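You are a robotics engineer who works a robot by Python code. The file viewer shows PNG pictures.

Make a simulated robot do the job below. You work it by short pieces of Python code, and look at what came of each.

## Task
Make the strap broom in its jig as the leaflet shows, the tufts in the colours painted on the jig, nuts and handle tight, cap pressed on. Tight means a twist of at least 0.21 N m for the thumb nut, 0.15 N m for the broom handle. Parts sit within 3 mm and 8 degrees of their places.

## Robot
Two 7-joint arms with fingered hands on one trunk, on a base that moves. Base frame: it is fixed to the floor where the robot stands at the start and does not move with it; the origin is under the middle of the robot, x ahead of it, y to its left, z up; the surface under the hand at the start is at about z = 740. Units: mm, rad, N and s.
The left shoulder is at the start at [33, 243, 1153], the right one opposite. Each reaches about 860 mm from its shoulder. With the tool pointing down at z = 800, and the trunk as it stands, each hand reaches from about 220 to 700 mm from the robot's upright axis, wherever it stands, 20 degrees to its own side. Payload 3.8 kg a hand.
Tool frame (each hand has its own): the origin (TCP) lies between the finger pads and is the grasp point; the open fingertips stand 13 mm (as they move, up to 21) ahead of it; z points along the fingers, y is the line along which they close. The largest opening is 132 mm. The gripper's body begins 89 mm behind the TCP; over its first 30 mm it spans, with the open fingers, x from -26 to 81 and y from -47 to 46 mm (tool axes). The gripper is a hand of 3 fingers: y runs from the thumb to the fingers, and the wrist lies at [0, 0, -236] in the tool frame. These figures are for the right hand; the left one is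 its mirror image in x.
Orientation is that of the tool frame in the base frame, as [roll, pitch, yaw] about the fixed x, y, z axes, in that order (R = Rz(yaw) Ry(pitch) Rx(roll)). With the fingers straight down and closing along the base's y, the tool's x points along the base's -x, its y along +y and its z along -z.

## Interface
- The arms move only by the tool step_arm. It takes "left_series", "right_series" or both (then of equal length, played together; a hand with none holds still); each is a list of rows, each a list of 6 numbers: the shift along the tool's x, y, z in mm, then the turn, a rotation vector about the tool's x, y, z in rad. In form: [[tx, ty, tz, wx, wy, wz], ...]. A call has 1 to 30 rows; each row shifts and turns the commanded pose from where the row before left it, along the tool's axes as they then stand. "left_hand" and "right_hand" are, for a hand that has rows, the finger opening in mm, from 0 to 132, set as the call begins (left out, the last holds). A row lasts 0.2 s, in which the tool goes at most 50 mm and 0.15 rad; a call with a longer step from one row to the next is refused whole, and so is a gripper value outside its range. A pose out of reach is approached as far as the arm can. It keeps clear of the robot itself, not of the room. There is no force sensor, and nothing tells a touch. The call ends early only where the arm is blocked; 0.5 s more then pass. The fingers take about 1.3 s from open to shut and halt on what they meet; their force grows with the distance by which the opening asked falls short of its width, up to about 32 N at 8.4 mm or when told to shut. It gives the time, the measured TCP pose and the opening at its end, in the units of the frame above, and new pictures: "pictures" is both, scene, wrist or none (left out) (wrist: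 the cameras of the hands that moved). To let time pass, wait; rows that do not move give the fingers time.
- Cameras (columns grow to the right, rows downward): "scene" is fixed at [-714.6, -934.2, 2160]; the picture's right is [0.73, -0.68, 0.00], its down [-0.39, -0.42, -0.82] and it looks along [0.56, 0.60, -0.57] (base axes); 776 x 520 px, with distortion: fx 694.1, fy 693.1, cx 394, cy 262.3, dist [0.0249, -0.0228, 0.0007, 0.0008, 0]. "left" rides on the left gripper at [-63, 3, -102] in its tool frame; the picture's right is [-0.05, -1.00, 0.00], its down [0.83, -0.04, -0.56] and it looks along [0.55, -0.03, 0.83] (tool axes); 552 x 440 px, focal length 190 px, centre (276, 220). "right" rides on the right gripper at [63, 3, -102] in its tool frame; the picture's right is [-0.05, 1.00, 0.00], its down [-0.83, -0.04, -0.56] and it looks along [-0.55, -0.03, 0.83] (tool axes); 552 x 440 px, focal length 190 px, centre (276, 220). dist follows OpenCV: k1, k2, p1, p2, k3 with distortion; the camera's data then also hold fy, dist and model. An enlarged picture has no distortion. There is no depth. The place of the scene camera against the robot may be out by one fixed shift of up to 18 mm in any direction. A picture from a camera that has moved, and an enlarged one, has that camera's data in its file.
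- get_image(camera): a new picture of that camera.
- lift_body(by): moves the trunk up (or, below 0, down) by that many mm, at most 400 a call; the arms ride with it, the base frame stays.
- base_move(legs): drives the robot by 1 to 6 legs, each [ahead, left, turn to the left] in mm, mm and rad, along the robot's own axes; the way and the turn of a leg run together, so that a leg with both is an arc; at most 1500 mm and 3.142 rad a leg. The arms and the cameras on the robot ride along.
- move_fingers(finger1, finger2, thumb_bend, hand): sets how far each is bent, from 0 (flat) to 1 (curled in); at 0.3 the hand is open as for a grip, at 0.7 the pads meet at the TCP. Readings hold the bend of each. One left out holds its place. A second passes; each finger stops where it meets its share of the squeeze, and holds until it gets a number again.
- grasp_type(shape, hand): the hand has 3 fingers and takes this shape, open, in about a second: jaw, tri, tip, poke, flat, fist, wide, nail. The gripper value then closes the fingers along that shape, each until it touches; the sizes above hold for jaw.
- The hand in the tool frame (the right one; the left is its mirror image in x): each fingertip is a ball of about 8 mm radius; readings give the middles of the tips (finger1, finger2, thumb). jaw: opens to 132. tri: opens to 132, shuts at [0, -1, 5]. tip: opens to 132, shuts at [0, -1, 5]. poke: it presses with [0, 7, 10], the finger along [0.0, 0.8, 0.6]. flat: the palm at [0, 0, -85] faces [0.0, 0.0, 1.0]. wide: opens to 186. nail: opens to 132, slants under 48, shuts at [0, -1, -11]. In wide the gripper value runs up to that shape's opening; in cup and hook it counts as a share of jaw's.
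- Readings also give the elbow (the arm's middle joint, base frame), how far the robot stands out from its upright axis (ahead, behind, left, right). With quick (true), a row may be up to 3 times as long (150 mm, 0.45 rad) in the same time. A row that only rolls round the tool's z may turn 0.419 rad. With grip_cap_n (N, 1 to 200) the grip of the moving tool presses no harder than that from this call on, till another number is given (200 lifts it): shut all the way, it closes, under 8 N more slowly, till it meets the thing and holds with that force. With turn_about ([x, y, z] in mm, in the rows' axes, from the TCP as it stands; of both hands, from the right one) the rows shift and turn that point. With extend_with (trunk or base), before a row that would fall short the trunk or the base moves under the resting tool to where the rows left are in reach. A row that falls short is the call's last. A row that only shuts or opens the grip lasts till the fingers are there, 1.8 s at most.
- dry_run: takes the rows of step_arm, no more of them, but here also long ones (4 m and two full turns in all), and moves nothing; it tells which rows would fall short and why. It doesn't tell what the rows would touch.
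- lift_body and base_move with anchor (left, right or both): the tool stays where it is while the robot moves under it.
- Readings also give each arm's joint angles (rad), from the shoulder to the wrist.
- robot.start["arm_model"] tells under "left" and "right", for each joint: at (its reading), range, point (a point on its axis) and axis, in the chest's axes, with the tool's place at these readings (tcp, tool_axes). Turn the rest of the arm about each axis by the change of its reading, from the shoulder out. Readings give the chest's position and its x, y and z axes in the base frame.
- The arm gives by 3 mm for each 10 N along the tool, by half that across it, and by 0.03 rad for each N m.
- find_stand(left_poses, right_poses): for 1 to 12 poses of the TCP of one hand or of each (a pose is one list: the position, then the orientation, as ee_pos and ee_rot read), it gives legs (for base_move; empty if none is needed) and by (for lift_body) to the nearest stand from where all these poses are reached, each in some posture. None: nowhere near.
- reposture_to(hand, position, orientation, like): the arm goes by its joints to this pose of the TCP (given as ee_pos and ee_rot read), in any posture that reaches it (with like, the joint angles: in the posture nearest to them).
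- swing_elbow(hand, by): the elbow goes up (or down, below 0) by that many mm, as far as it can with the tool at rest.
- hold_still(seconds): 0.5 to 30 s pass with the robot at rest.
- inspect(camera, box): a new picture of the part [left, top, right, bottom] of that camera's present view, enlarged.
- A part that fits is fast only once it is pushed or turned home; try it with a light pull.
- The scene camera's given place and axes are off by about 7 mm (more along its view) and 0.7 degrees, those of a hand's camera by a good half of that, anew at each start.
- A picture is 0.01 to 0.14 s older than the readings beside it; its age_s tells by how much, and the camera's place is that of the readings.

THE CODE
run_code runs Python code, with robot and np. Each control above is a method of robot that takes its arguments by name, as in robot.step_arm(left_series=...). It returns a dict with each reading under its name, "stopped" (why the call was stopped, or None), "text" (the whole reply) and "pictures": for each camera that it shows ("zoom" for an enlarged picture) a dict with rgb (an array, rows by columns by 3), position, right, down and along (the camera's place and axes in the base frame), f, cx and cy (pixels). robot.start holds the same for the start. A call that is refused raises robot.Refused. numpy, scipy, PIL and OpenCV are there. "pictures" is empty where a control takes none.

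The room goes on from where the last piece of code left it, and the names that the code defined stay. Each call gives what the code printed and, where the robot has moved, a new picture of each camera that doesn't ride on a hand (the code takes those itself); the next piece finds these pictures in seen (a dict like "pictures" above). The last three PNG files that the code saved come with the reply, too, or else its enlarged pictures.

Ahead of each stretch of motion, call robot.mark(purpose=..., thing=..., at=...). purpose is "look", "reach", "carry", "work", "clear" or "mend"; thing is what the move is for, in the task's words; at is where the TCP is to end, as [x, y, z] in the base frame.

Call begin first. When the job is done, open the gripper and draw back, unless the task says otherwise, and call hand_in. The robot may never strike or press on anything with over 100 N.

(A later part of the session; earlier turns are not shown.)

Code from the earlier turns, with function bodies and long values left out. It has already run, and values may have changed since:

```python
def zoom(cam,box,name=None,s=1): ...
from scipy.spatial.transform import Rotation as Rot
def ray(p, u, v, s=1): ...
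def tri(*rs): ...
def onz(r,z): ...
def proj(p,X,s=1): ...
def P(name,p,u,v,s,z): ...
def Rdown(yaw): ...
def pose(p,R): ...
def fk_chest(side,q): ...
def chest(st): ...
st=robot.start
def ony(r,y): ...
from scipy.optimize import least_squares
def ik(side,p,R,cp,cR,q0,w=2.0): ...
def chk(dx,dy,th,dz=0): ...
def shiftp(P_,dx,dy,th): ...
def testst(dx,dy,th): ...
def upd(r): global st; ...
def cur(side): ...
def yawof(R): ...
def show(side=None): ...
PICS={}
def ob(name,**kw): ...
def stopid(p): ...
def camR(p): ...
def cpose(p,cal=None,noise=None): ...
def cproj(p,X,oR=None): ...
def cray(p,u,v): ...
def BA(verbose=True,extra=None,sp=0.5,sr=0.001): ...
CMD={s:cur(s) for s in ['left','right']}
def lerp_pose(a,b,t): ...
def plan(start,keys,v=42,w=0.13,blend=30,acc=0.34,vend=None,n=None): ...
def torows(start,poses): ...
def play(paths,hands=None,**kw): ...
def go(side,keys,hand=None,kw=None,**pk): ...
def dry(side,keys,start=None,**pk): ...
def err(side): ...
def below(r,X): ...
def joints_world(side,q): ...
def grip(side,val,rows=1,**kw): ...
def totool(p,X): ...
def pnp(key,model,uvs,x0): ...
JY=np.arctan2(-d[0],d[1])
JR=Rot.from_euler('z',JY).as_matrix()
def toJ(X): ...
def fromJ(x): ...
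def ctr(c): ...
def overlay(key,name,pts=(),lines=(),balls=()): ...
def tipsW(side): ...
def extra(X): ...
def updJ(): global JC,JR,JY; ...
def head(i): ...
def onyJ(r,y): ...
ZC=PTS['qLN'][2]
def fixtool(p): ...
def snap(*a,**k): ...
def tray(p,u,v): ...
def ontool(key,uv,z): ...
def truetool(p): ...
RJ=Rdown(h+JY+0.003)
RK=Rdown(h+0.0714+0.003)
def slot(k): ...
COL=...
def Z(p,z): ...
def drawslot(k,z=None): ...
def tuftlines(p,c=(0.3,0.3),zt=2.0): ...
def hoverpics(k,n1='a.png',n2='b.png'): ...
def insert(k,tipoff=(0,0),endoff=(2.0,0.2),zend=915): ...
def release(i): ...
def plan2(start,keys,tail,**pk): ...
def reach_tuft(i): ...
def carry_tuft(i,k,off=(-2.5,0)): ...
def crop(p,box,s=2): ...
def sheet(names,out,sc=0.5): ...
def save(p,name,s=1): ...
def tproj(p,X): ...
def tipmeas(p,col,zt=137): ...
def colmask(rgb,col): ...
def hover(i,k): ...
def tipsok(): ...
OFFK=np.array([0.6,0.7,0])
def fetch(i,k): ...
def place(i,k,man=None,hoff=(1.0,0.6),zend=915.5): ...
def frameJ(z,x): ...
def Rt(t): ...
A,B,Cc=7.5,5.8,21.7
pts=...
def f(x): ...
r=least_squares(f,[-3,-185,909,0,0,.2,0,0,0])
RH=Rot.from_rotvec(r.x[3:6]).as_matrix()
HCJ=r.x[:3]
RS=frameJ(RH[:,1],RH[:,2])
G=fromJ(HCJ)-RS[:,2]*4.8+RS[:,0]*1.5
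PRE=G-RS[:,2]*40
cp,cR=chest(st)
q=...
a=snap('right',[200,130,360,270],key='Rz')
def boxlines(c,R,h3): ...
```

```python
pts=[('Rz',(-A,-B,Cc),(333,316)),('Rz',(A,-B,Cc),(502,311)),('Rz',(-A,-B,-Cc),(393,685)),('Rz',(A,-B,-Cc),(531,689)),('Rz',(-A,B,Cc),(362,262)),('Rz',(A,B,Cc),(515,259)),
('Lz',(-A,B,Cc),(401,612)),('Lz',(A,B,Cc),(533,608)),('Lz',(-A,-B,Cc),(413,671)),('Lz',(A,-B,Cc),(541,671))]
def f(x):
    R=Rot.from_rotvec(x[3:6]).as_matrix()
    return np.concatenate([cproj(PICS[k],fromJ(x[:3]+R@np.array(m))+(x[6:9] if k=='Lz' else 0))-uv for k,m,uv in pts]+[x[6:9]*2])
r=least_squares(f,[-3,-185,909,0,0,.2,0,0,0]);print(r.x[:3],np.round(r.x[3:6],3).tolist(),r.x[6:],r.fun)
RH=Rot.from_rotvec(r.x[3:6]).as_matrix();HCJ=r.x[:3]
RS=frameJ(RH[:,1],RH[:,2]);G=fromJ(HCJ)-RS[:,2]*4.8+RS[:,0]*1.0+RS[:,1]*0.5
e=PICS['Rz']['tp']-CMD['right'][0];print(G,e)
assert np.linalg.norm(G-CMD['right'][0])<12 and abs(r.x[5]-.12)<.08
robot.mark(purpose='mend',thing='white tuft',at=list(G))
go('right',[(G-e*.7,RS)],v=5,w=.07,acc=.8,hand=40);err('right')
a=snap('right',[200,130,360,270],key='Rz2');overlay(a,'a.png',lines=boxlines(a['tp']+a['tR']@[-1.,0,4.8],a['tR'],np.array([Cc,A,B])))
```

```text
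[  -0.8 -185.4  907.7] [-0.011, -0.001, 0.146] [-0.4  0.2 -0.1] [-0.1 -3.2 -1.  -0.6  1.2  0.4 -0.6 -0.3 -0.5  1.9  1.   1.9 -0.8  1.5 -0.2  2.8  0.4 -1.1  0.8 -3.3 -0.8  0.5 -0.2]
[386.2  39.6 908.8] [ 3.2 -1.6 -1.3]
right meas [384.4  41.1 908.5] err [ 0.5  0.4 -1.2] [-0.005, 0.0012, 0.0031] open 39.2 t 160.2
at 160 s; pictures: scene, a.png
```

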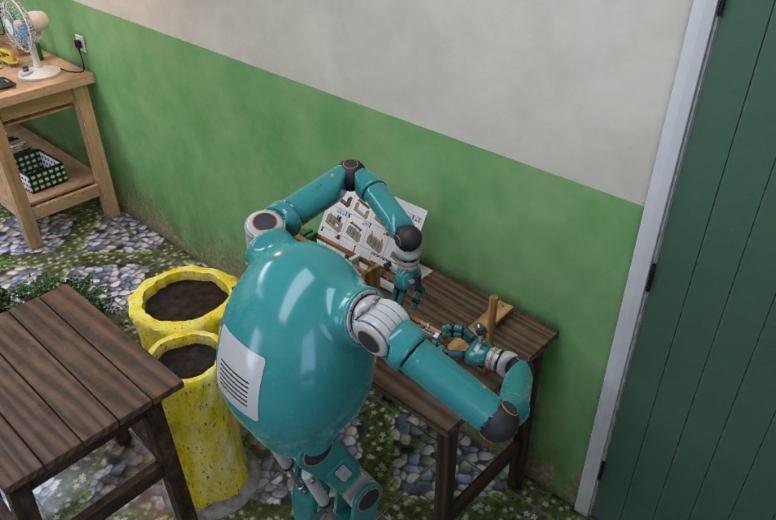

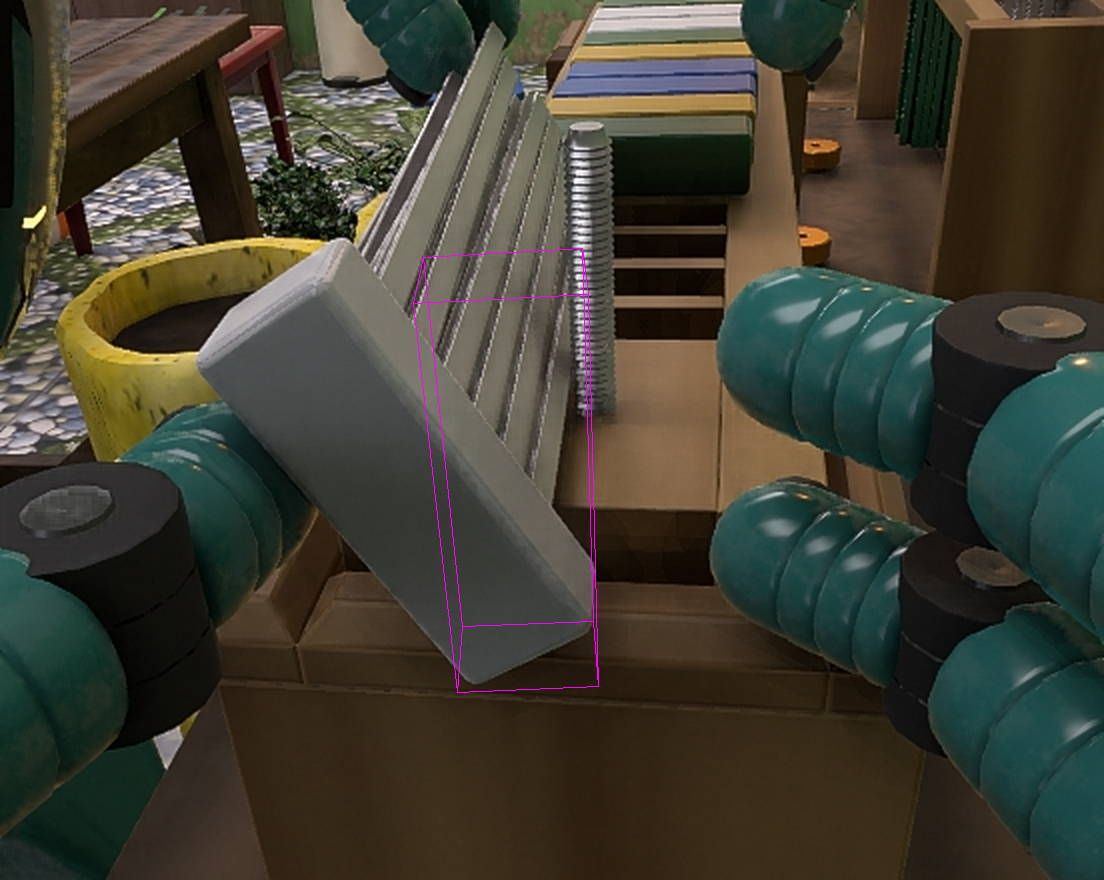

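```python
grip('right',9,grip_cap_n=15);err('right');show('right');show('left')
a=snap('right',[200,130,360,270],key='Rz3');overlay(a,'a.png',lines=boxlines(a['tp']+a['tR']@[-1.,0,4.8],a['tR'],np.array([Cc,A,B])))
b=snap('left',[190,160,370,336],'b.png',key='Lz3')
```

```text
right meas [383.4  40.5 908.8] err [-0.5 -0.2 -0.9] [-0.003, 0.0017, 0.0021] open 18.2 t 161.8
right [383.4  40.5 908.8] yaw -1.3510 z-axis [-0.218, 0.9758, -0.0135] open 18.2 tips [[12.5, 14.1, 4.2], [-11.9, 15.2, 3.6], [-0.2, -12.5, 2.5]] q [0.43, 1.14, -0.59, 1.75, 2.71, -1.25, -0.29] t 161.8
left [376.3 165.8 934.7] yaw 1.6408 z-axis [-0.0286, -0.0291, -0.9992] open 40.0 tips [[-12.1, 27.8, 4.8], [11.7, 28.0, 5.2], [-0.3, -29.1, 4.0]] q [1.95, 0.58, -1.47, 2.03, -1.45, 1.32, 1.91] t 161.8
at 162 s; pictures: scene, a.png, b.png
```

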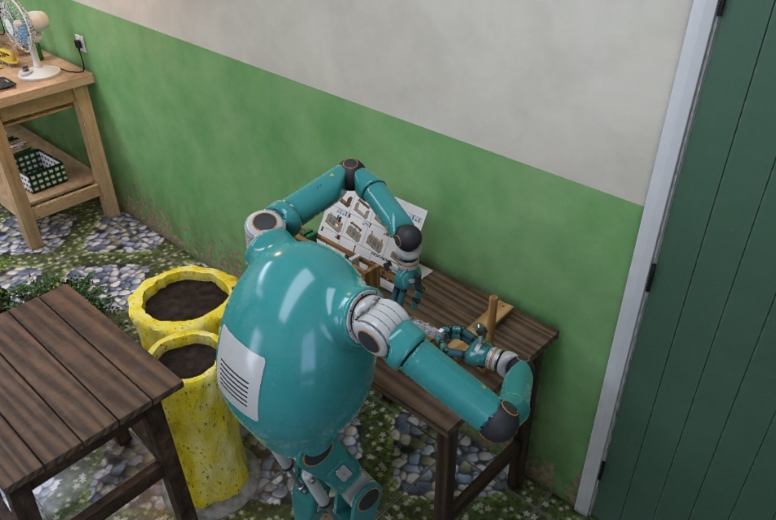

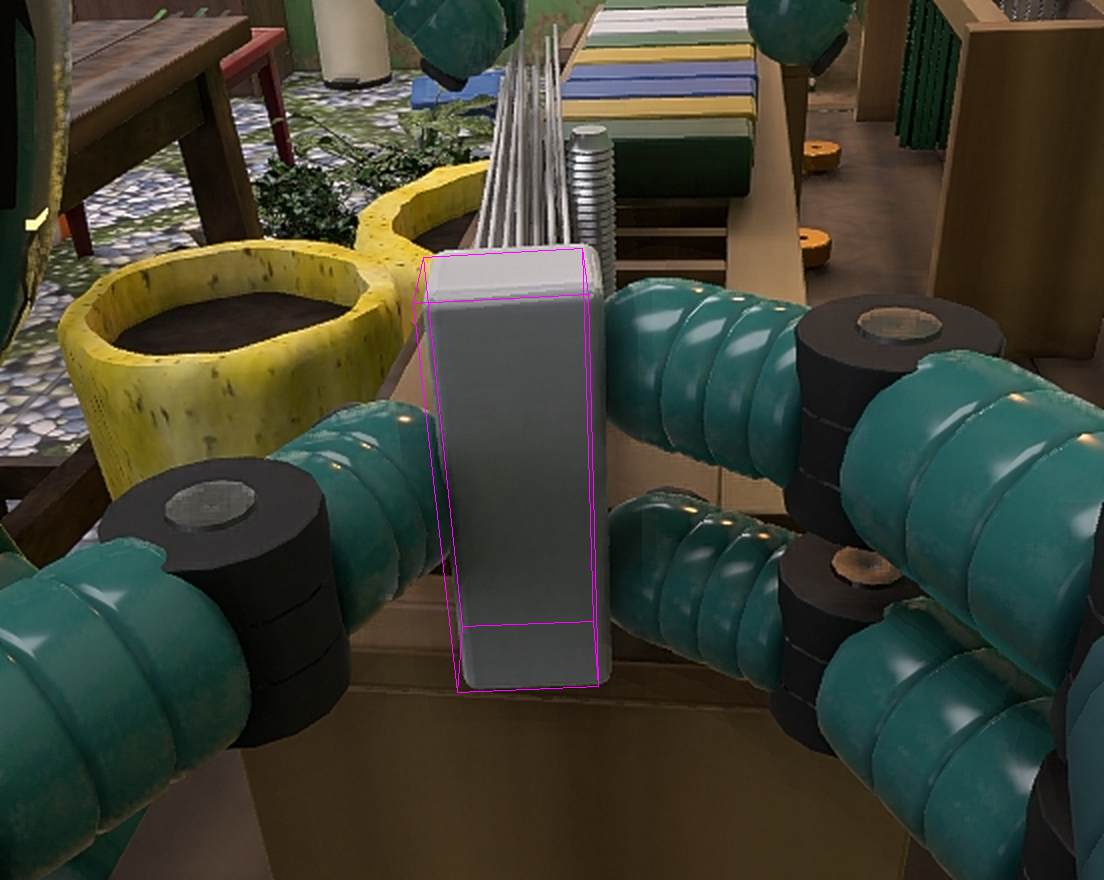

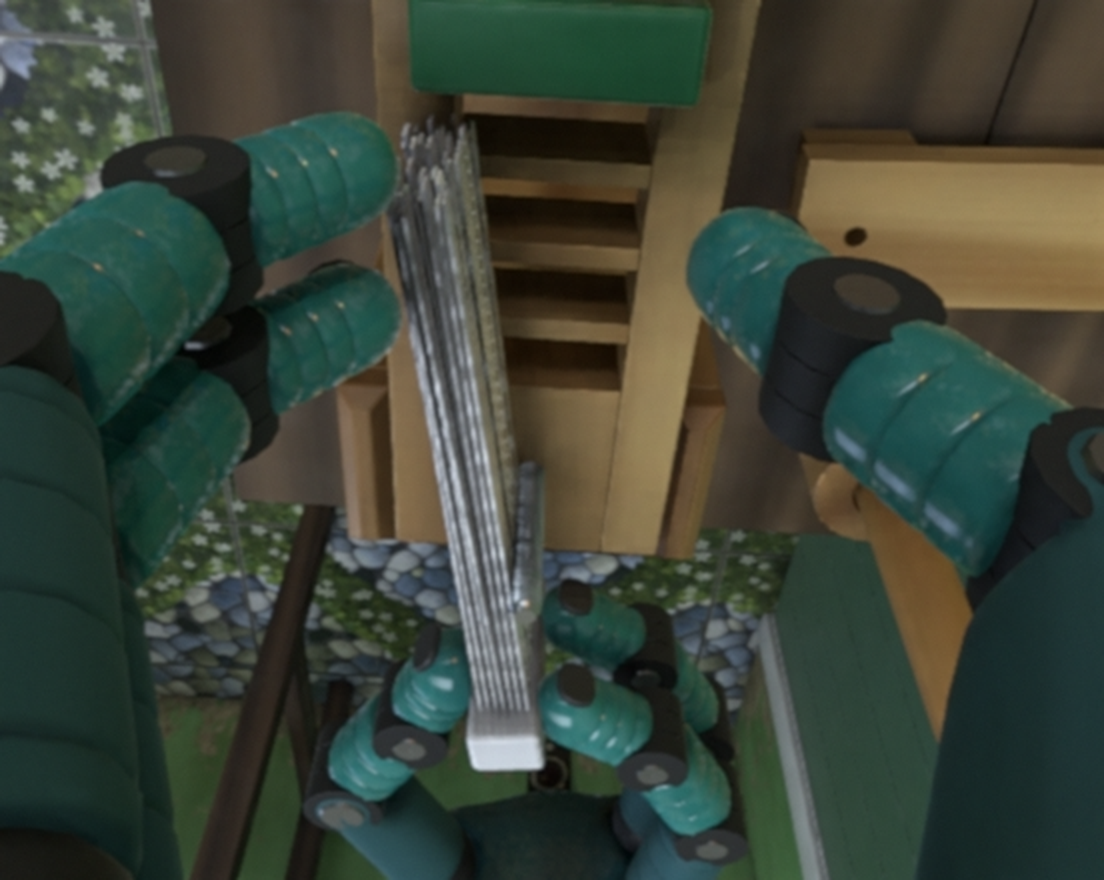

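```python
robot.mark(purpose='clear',thing='white tuft',at=list(Z(head(3),955)))
p0=CMD['left'][0]
go('left',[(p0+[-2,0,45],RJ),(Z(head(3)+OFFK,960),RK)],hand=60,blend=30,v=44,acc=.3);err('left');err('right');show('right')
RV=Rdown(JY);p0,R0_=CMD['right']
hv=Z(slot(11),1050)
keys=[(p0+[-3,0,55],R0_),(lerp_pose((p0+[0,0,55],R0_),(hv,RV),.5)[0]+[0,-15,30],lerp_pose((p0,R0_),(hv,RV),.5)[1]),(hv+[0,0,10],RV),(hv,RV)]
ps=plan(CMD['right'],keys,w=.14,blend=[20,40,5],vend=2,acc=.3)
q=np.array(st['right_joint angles']);cp,cR=chest(st)
for P_,R_ in ps[::2]:
    q,e,er=ik('right',P_,R_,cp,cR,q);J=joints_world('right',q);print(toJ(P_),'tip',toJ(P_+R_@[-17,0,134]),toJ(P_+R_@[17,0,134]),np.round(q,2).tolist(),round(e,1),'wrist',J[5])
dry('right',keys,w=.14,blend=[20,40,5],vend=2,acc=.3);
```

```text
left meas [491.9 532.  962.5] err [ 0.4 -0.6  2.5] [0.0028, -0.0104, -0.0046] open 60.0 t 164.7
right meas [383.1  40.6 908.6] err [-0.8 -0.1 -1.1] [-0.002, 0.0023, 0.0001] open 17.2 t 164.7
right [383.1  40.6 908.6] yaw -1.3530 z-axis [-0.2161, 0.9763, -0.0124] open 17.2 tips [[12.5, 14.1, 4.2], [-11.5, 14.9, 4.7], [-0.2, -12.5, 2.5]] q [0.43, 1.14, -0.59, 1.75, 2.7, -1.25, -0.29] t 164.7
[  -2.4 -188.7  922.2] tip [-21.9 -56.4 903.7] [-22.  -56.  937.7] [0.42, 1.16, -0.57, 1.79, 2.72, -1.24, -0.28] 0.0 wrist [ 434.3 -190.1  924.8]
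[  -4.5 -183.9  971.5] tip [-29.4 -53.8 945. ] [-31.5 -51.8 978.9] [0.48, 1.26, -0.52, 1.91, 2.73, -1.21, -0.2] 0.0 wrist [ 443.2 -182.   988.5]
[  -3.7 -170.1  991.6] tip [-40.9 -50.7 940.6] [-49.5 -44.5 972.9] [0.67, 1.28, -0.55, 1.95, 2.59, -1.26, -0.13] 0.0 wrist [ 469.3 -151.2 1053. ]
[  -2.8 -156.4 1011.6] tip [-46.2 -52.7 936.7] [-61.3 -43.6 965.7] [0.88, 1.26, -0.59, 2.0, 2.45, -1.33, -0.05] 0.0 wrist [ 483.8 -111.  1118.3]
[  -2.  -142.5 1031.4] tip [-44.7 -58.5 934.6] [-66.  -48.1 959. ] [1.1, 1.22, -0.63, 2.03, 2.32, -1.43, 0.03] 0.0 wrist [ 485.4  -63.3 1180.7]
[  -1.3 -122.9 1041.8] tip [-36.6 -61.  927.1] [-63.3 -51.  945.7] [1.31, 1.12, -0.7, 2.07, 2.18, -1.53, 0.1] 0.0 wrist [ 473.6   -5.1 1227.8]
[  -0.7 -100.9 1048.1] tip [-22.5 -61.7 920.7] [-53.2 -53.8 932.9] [1.5, 1.0, -0.78, 2.1, 2.06, -1.63, 0.15] 0.0 wrist [ 449.4   57.3 1262.1]
[  -0.1  -78.8 1054.3] tip [ -3.2 -61.3 920.4] [-36.5 -57.1 926.1] [1.67, 0.87, -0.87, 2.12, 1.95, -1.72, 0.18] 0.0 wrist [ 414.8  118.6 1285.6]
[   0.3  -61.2 1059.3] tip [ 14.8 -59.3 925. ] [-19.2 -58.7 925.7] [1.8, 0.75, -0.94, 2.13, 1.87, -1.8, 0.19] 0.0 wrist [ 381.5  164.6 1295.6]
[   0.4  -58.8 1050. ] tip [ 17.4 -58.8 916. ] [-16.6 -58.8 916. ] [1.8, 0.74, -0.96, 2.14, 1.83, -1.8, 0.19] 0.0 wrist [ 376.7  170.5 1286.4]
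19 rows: every row is in reach
right fingertips at the last pose, as now bent (base frame): [[365.0, 183.0, 1045.0], [389.0, 184.0, 1045.0], [379.0, 157.0, 1047.0]]
at 165 s; pictures: scene
```

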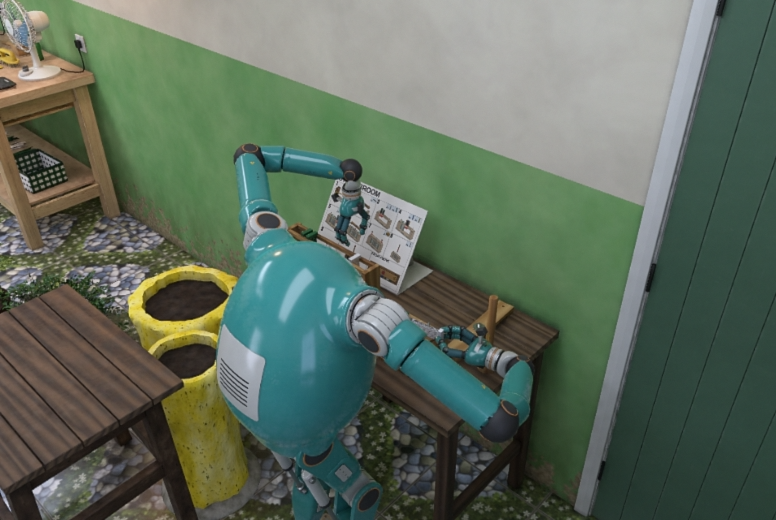

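```python
robot.mark(purpose='mend',thing='white tuft',at=list(Z(slot(11),920)))
go('right',keys,w=.14,blend=[20,40,5],vend=2,acc=.3);err('right');show('right')
a=snap('right',[215,125,335,245],key='Rh');overlay(a,'a.png',lines=[drawslot(11),drawslot(12)]+boxlines(a['tp']+a['tR']@[-1.,0,4.8],a['tR'],np.array([Cc,A,B])))
b=snap('left',None,'b.png',key='Lh')
snap('scene',[370,235,470,345],'c.png',s=1.5,key='Sh');
```

```text
right meas [ 378.4  169.5 1050.5] err [ 1.6 -1.   0.5] [0.0022, 0.0052, -0.0001] open 17.2 t 169.0
right [ 378.4  169.5 1050.5] yaw 0.0716 z-axis [-0.0052, 0.0022, -1.0] open 17.2 tips [[12.5, 14.1, 4.2], [-11.5, 14.9, 4.7], [-0.2, -12.5, 2.5]] q [1.84, 0.77, -1.01, 2.14, 1.86, -1.74, 0.17] t 169.0
at 169 s; pictures: scene, a.png, b.png, c.png
```

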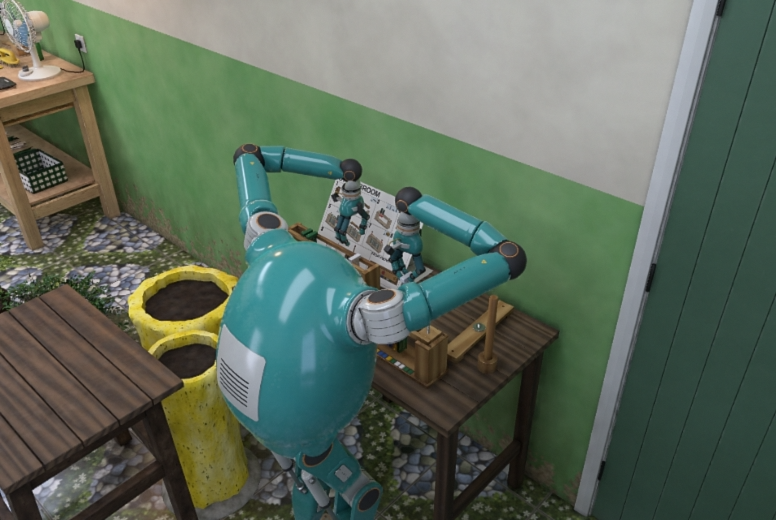

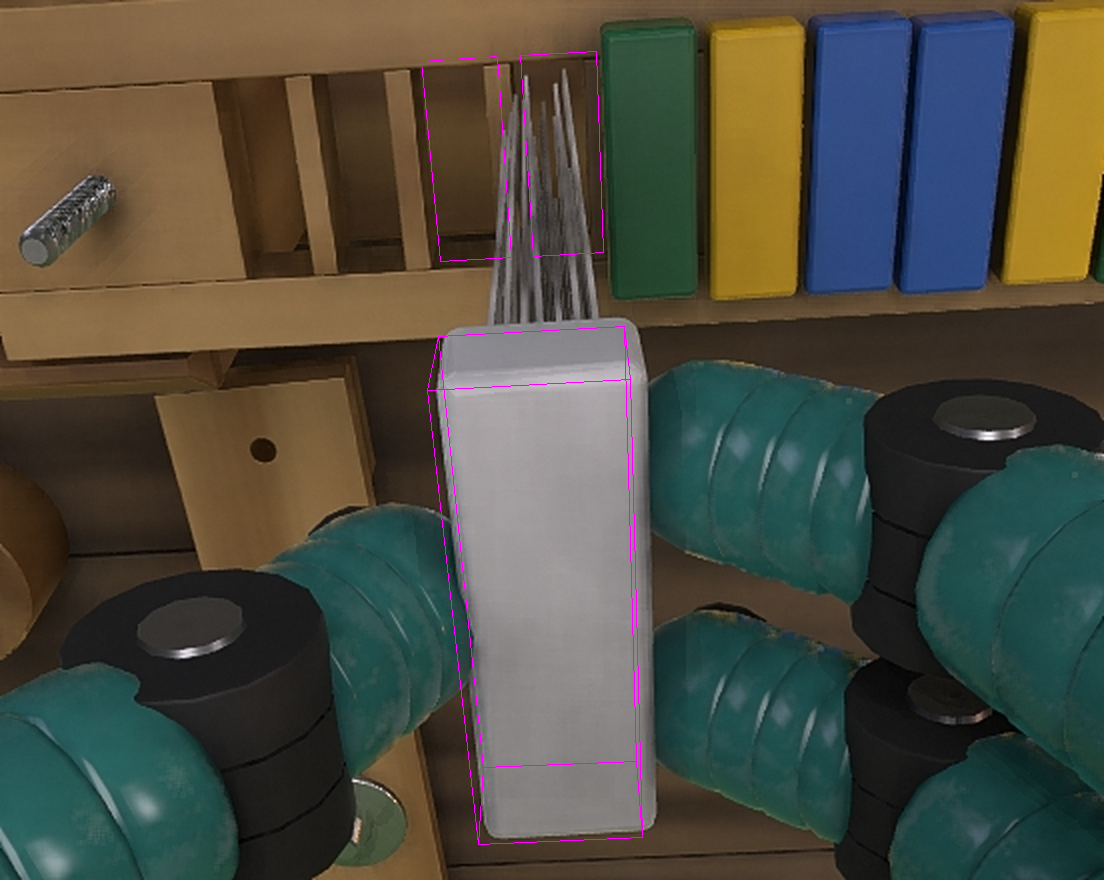

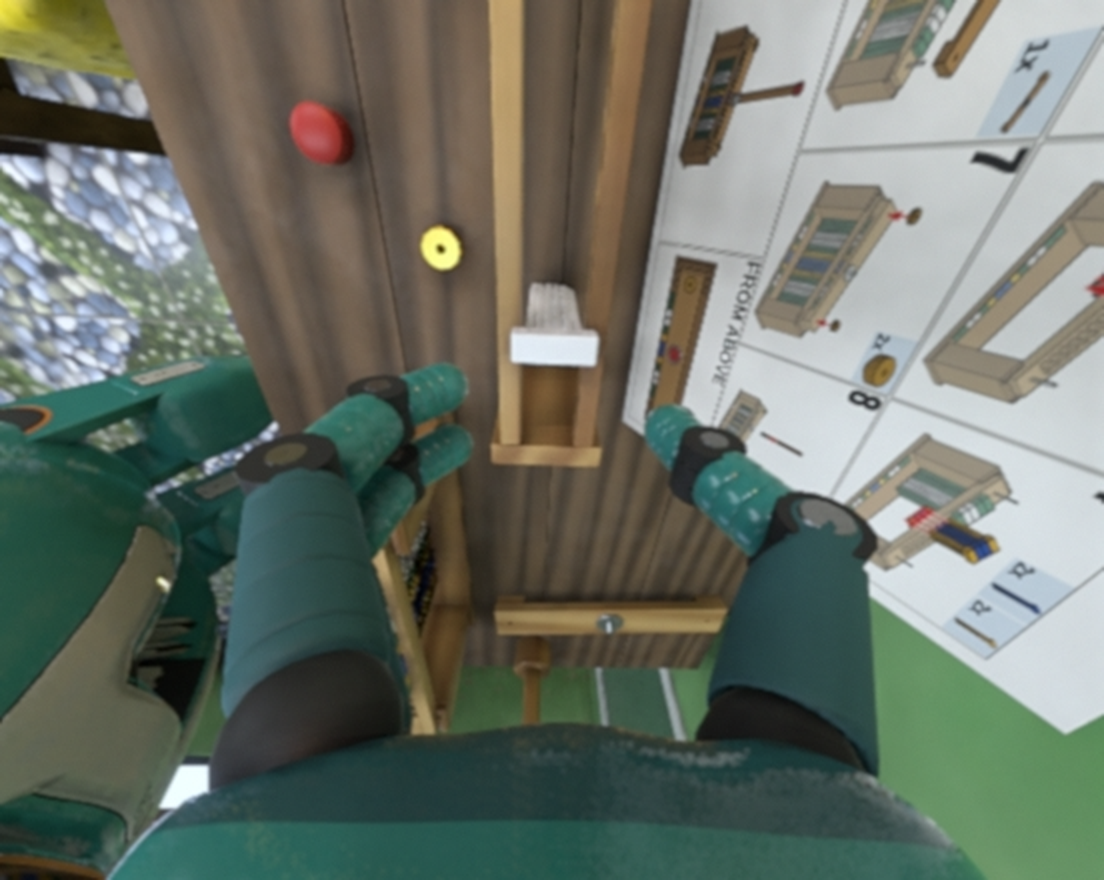

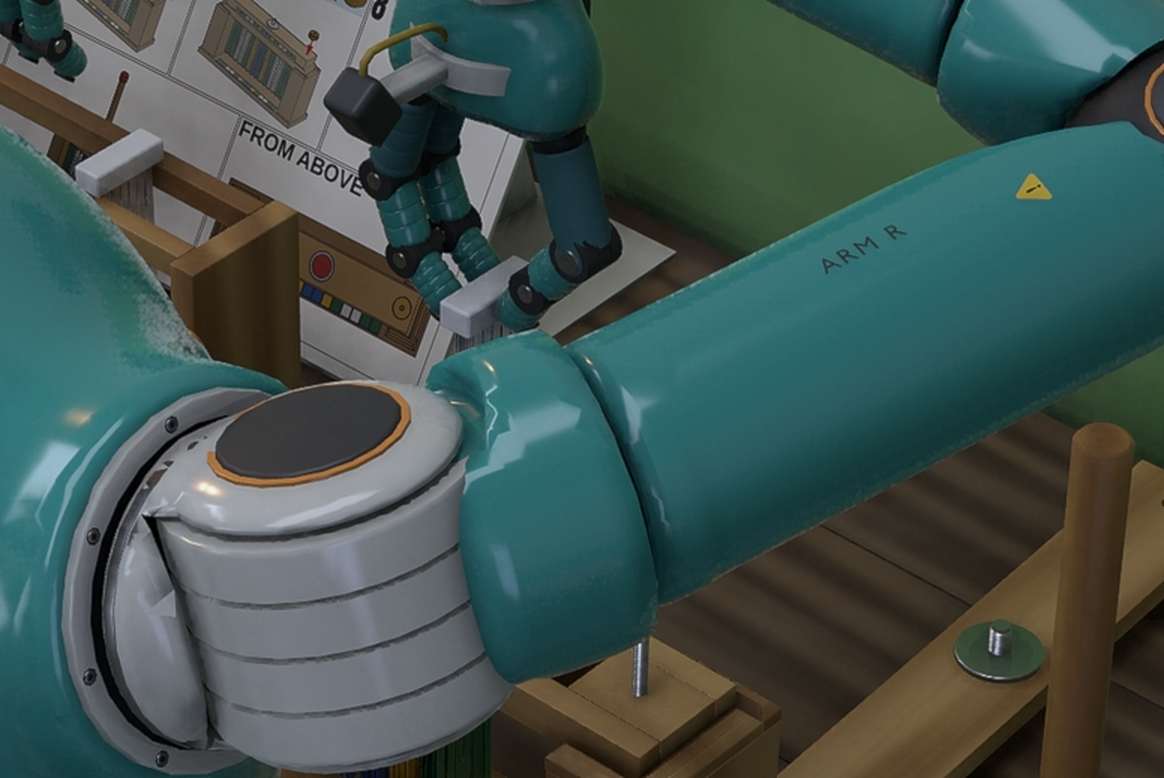

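```python
a=PICS['Rh']
S=np.mean([toJ(onz(cray(a,*uv),ZC)) for uv in [(510,65),(586,61),(523,266),(597,262)]],0);print('slot seen',S)
zt=a['tp'][2]-133.5
T=[toJ(onz(cray(a,*uv),zt)) for uv in [(526,74),(564,69),(555,84),(515,95),(503,130),(572,140)]];print(T)
print('stud',toJ(onz(cray(a,97,190),ZC)),'head',[toJ(onz(cray(a,*uv),a['tp'][2]+1)) for uv in [(440,392),(648,380),(487,838),(657,828)]],toJ(a['tp']))
tipx=min(t[0] for t in T)+17.5;tipy=(max(t[1] for t in T)+min(t[1] for t in T))/2;print(tipx,tipy)
```

```text
slot seen [  1.9 -60.6 891.7]
[array([-17.8, -63.9, 916.8]), array([-18.2, -57.9, 916.8]), array([-16.1, -59.5, 916.8]), array([-14.8, -65.8, 916.8]), array([ -9.8, -68. , 916.8]), array([ -7.7, -57.2, 916.8])]
stud [   1.4 -142.4  891.7] head [array([ -18.5,  -67.9, 1051.3]), array([ -18.5,  -52.5, 1051.3]), array([  24. ,  -67.9, 1051.3]), array([  23.7,  -52.5, 1051.3])] [   2.   -61.3 1050.3]
-0.6556089754616075 -62.617532210051316
at 169 s; pictures: none, as the robot has not moved
```

```python
pH=CMD['right'][0].copy();t1=pH+JR@np.array([2.4,1.8,0])
go('right',[(Z(t1,1038),RV),(Z(t1,1017),RV)],v=11,blend=4,acc=.5,vend=4);err('right');show('right')
a=snap('right',[215,135,335,255],'a.png',key='Rh2')
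```

```text
right meas [ 380.6  170.7 1016.1] err [ 1.6 -1.8 -0.9] [0.0022, 0.0052, -0.0001] open 17.2 t 170.5
right [ 380.6  170.7 1016.1] yaw 0.0716 z-axis [-0.0052, 0.0022, -1.0] open 17.2 tips [[12.5, 14.1, 4.2], [-11.5, 14.9, 4.7], [-0.2, -12.5, 2.5]] q [1.78, 0.75, -1.06, 2.16, 1.77, -1.71, 0.17] t 170.5
at 170 s; pictures: scene, a.png
```

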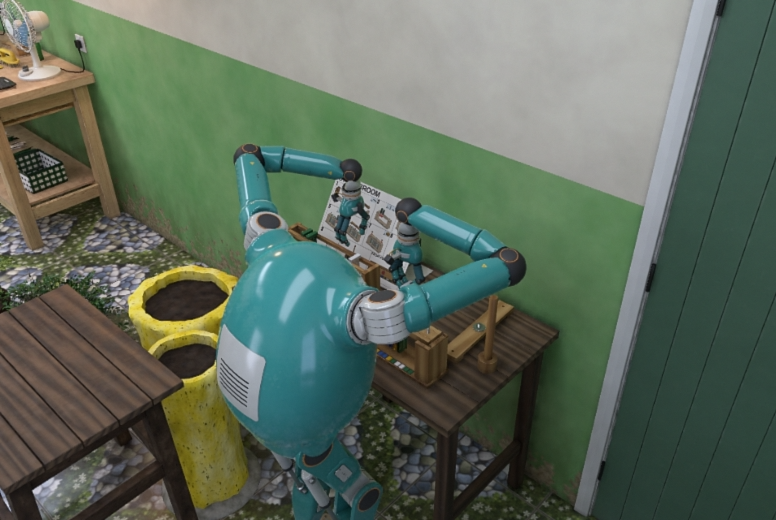

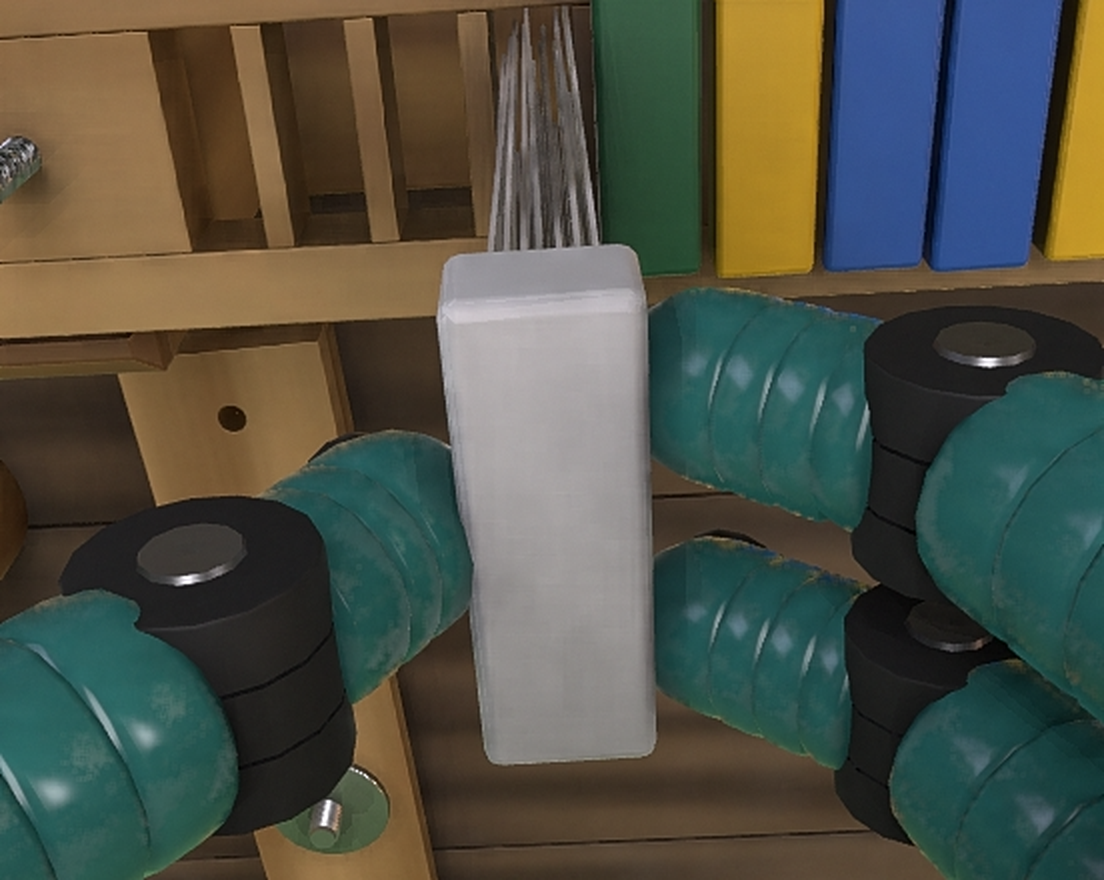

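```python
t2=pH+JR@np.array([-0.3,0.0,0])
go('right',[(Z(t2,921.5),RV)],v=26,acc=.5,vend=6);err('right')
snap('right',[200,135,350,275],'tmp/5.jpg')
robot.mark(purpose='clear',thing='white tuft',at=[400,-50,1010])
grip('right',44,grip_cap_n=200)
snap('right',[200,135,350,275],'tmp/6.jpg');sheet(['tmp/5.jpg','tmp/6.jpg'],'a.png')
go('right',[(Z(t2,985),RV),([400,-50,1010],RV)],blend=35,hand=84,acc=.3);err('right')
snap('right',None,'b.png',key='Rp')
```

```text
right meas [377.2 169.  918.4] err [ 0.7 -1.5 -3.1] [0.0022, 0.0052, -0.0001] open 17.2 t 172.0
right meas [ 401.8  -50.2 1009.4] err [ 1.8 -0.2 -0.6] [0.0092, 0.0057, -0.0002] open 82.3 t 175.8
at 176 s; pictures: scene, a.png, b.png
```

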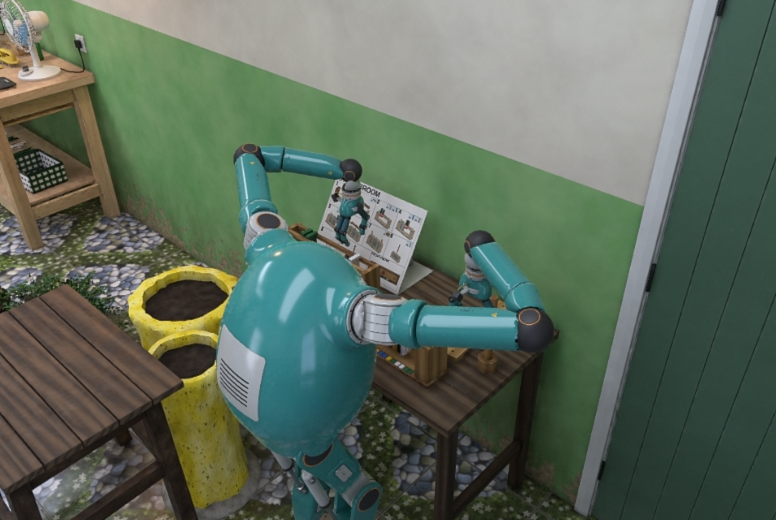

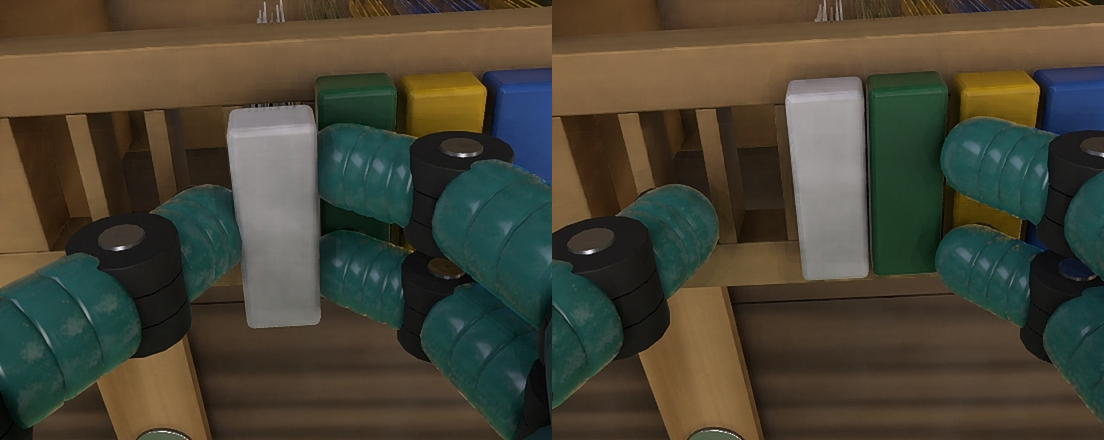

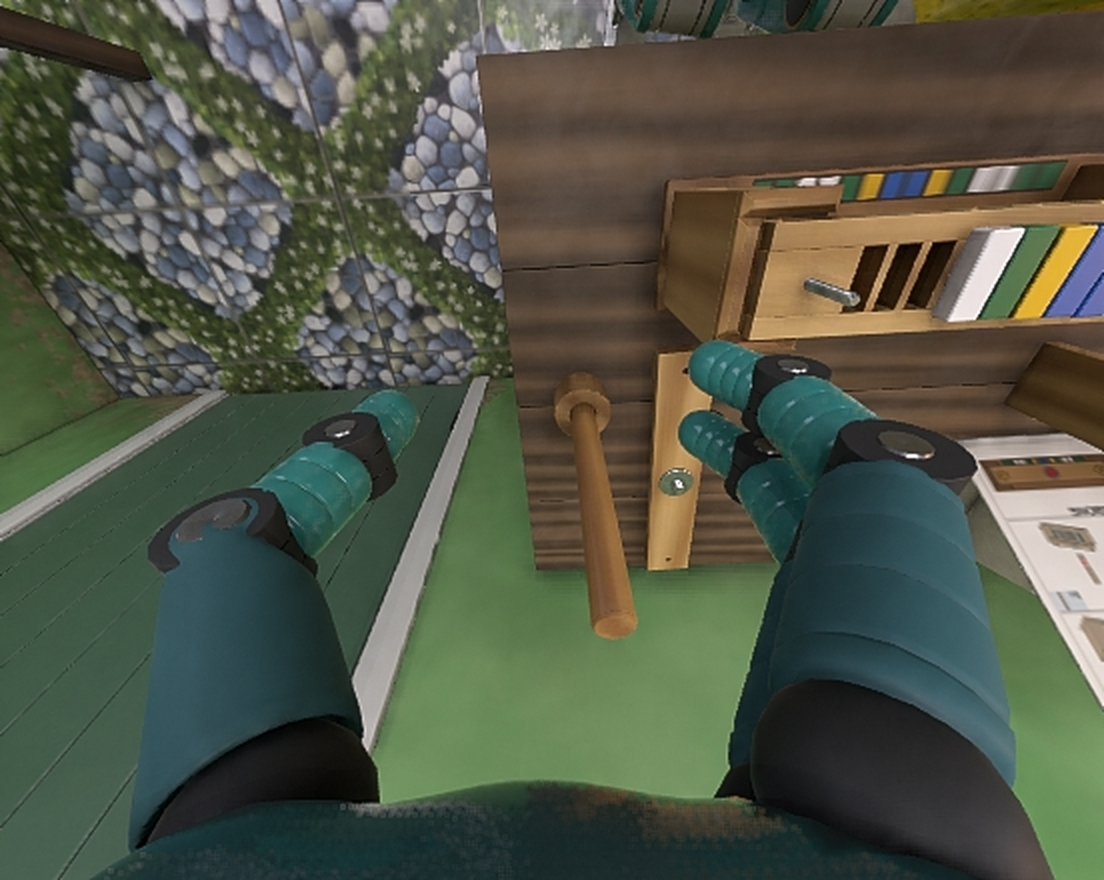

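```python
a=snap('left',[215,120,335,216],key='Lw');print(a['tp'],cur('left')[0],CMD['left'][0])
CMD['left']=((a['tp']+cur('left')[0])/2,a['tR'])
T=lambda c:[c+RK@np.array([i*7.5,j*21.8,0]) for i,j in [(-1,-1),(1,-1),(1,1),(-1,1),(-1,-1)]]
overlay(a,'a.png',lines=[T(head(3))])
g=Z(head(3)+[0,0.2,0],884.8)
robot.mark(purpose='reach',thing='white tuft',at=list(g))
go('left',[(Z(g,920),RK),(g,RK)],v=30,vend=3,acc=.4,blend=15);err('left')
a=snap('left',[200,150,360,260],'b.png',key='Lw2');print('at head',a['tp']-head(3))
overlay(a,'b.png',lines=tuftlines(a,c=(0.6,0.3),zt=2.3)[:1])
```

```text
[490.6 532.2 962.9] [491.6 532.  962.4] [491.5 532.6 960. ]
left meas [490.9 530.7 884.6] err [ 0.  -1.4 -0.2] [0.0012, -0.0025, 0.0024] open 59.9 t 177.1
at head [0.5 0.  2.9]
at 177 s; pictures: scene, a.png, b.png
```

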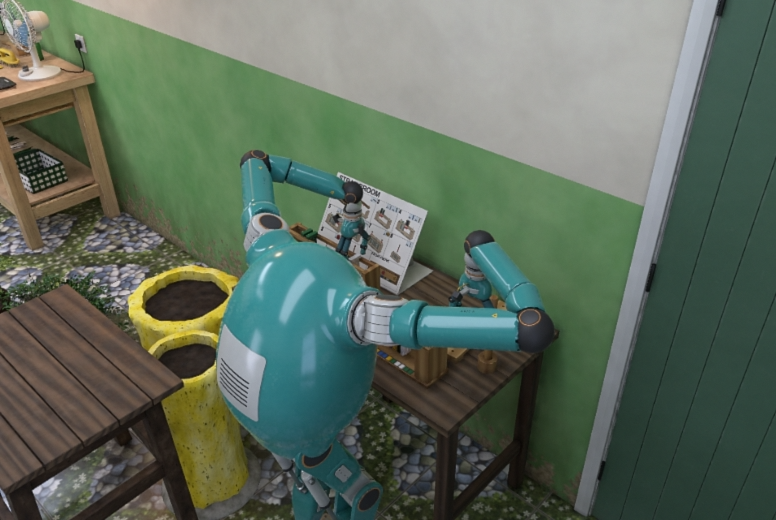

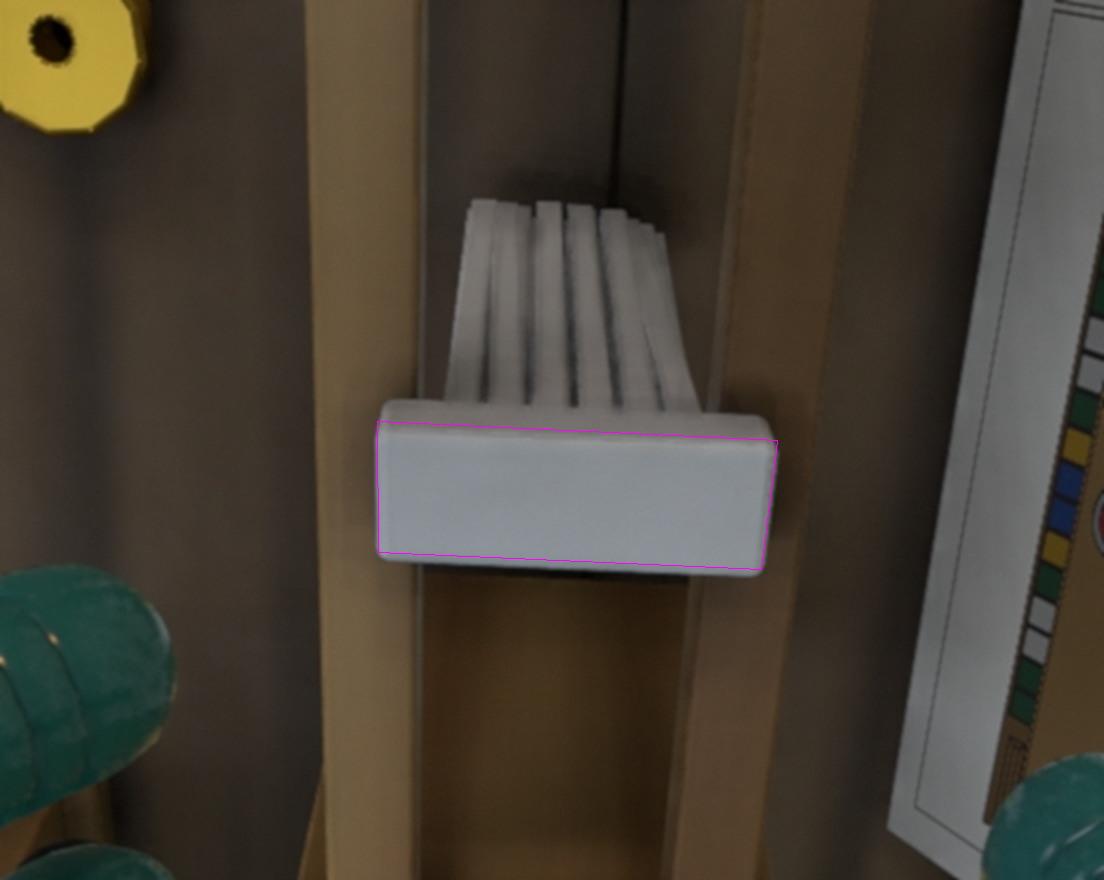

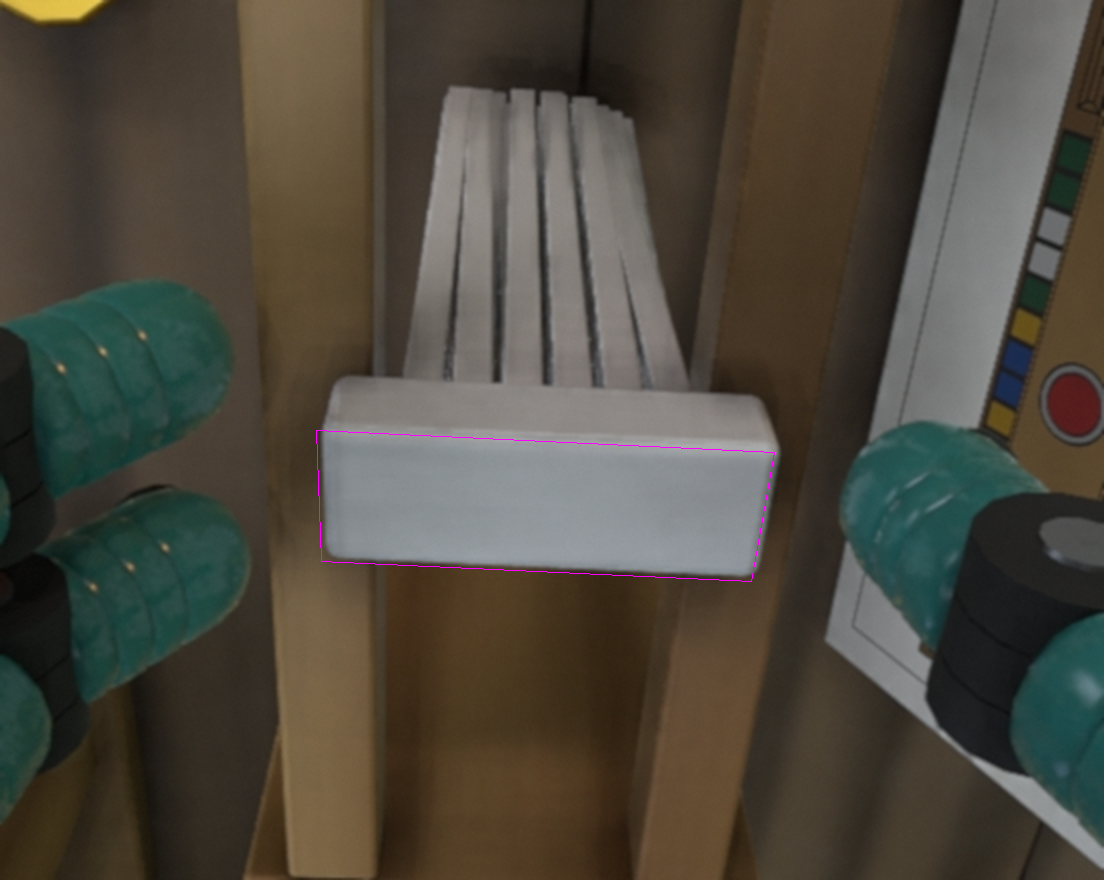

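```python
def hoverpics(k,n1='a.png',n2='b.png'):
    a=snap('left',[215,135,335,231],key='Lh%d'%k);overlay(a,n1,lines=tuftlines(a)+[drawslot(k)])
    u,v=cproj(dict(PICS['Rp'],s=1),Z(slot(k),905))
    b=snap('right',[u-50,v-40,min(u+50,552),v+40],key='Rh%d'%k);overlay(b,n2,lines=[drawslot(k)])
    print('cam tool J',toJ(a['tp']),'cmd J',toJ(CMD['left'][0]),'slot',toJ(slot(k)))
def hover(i,k):
    err('left');tipsok();hoverpics(k);print(np.round(tipmeas(PICS['Lh%d'%k],COL[i])[:3],1))
grip('left',39,grip_cap_n=12)
assert tipsok()
carry_tuft(3,12,off=(-1.5,1.0));hover(3,12)
```

```text
tips [ 29.5  29.  -28.4] w 57.6 ok
left meas [ 378.7  152.2 1044.5] err [ 2.3 -2.3 -1.5] [-0.001, -0.0007, 0.0021] open 40.2 t 182.4
tips [ 27.2  28.  -28.4] w 56.0 ok
cam tool J [   1.1  -77.3 1044.3] cmd J [  -1.1  -74.8 1046. ] slot [  0.4 -75.8   0. ]
[-5.8  0.3 36.2]
at 182 s; pictures: scene, a.png, b.png
```

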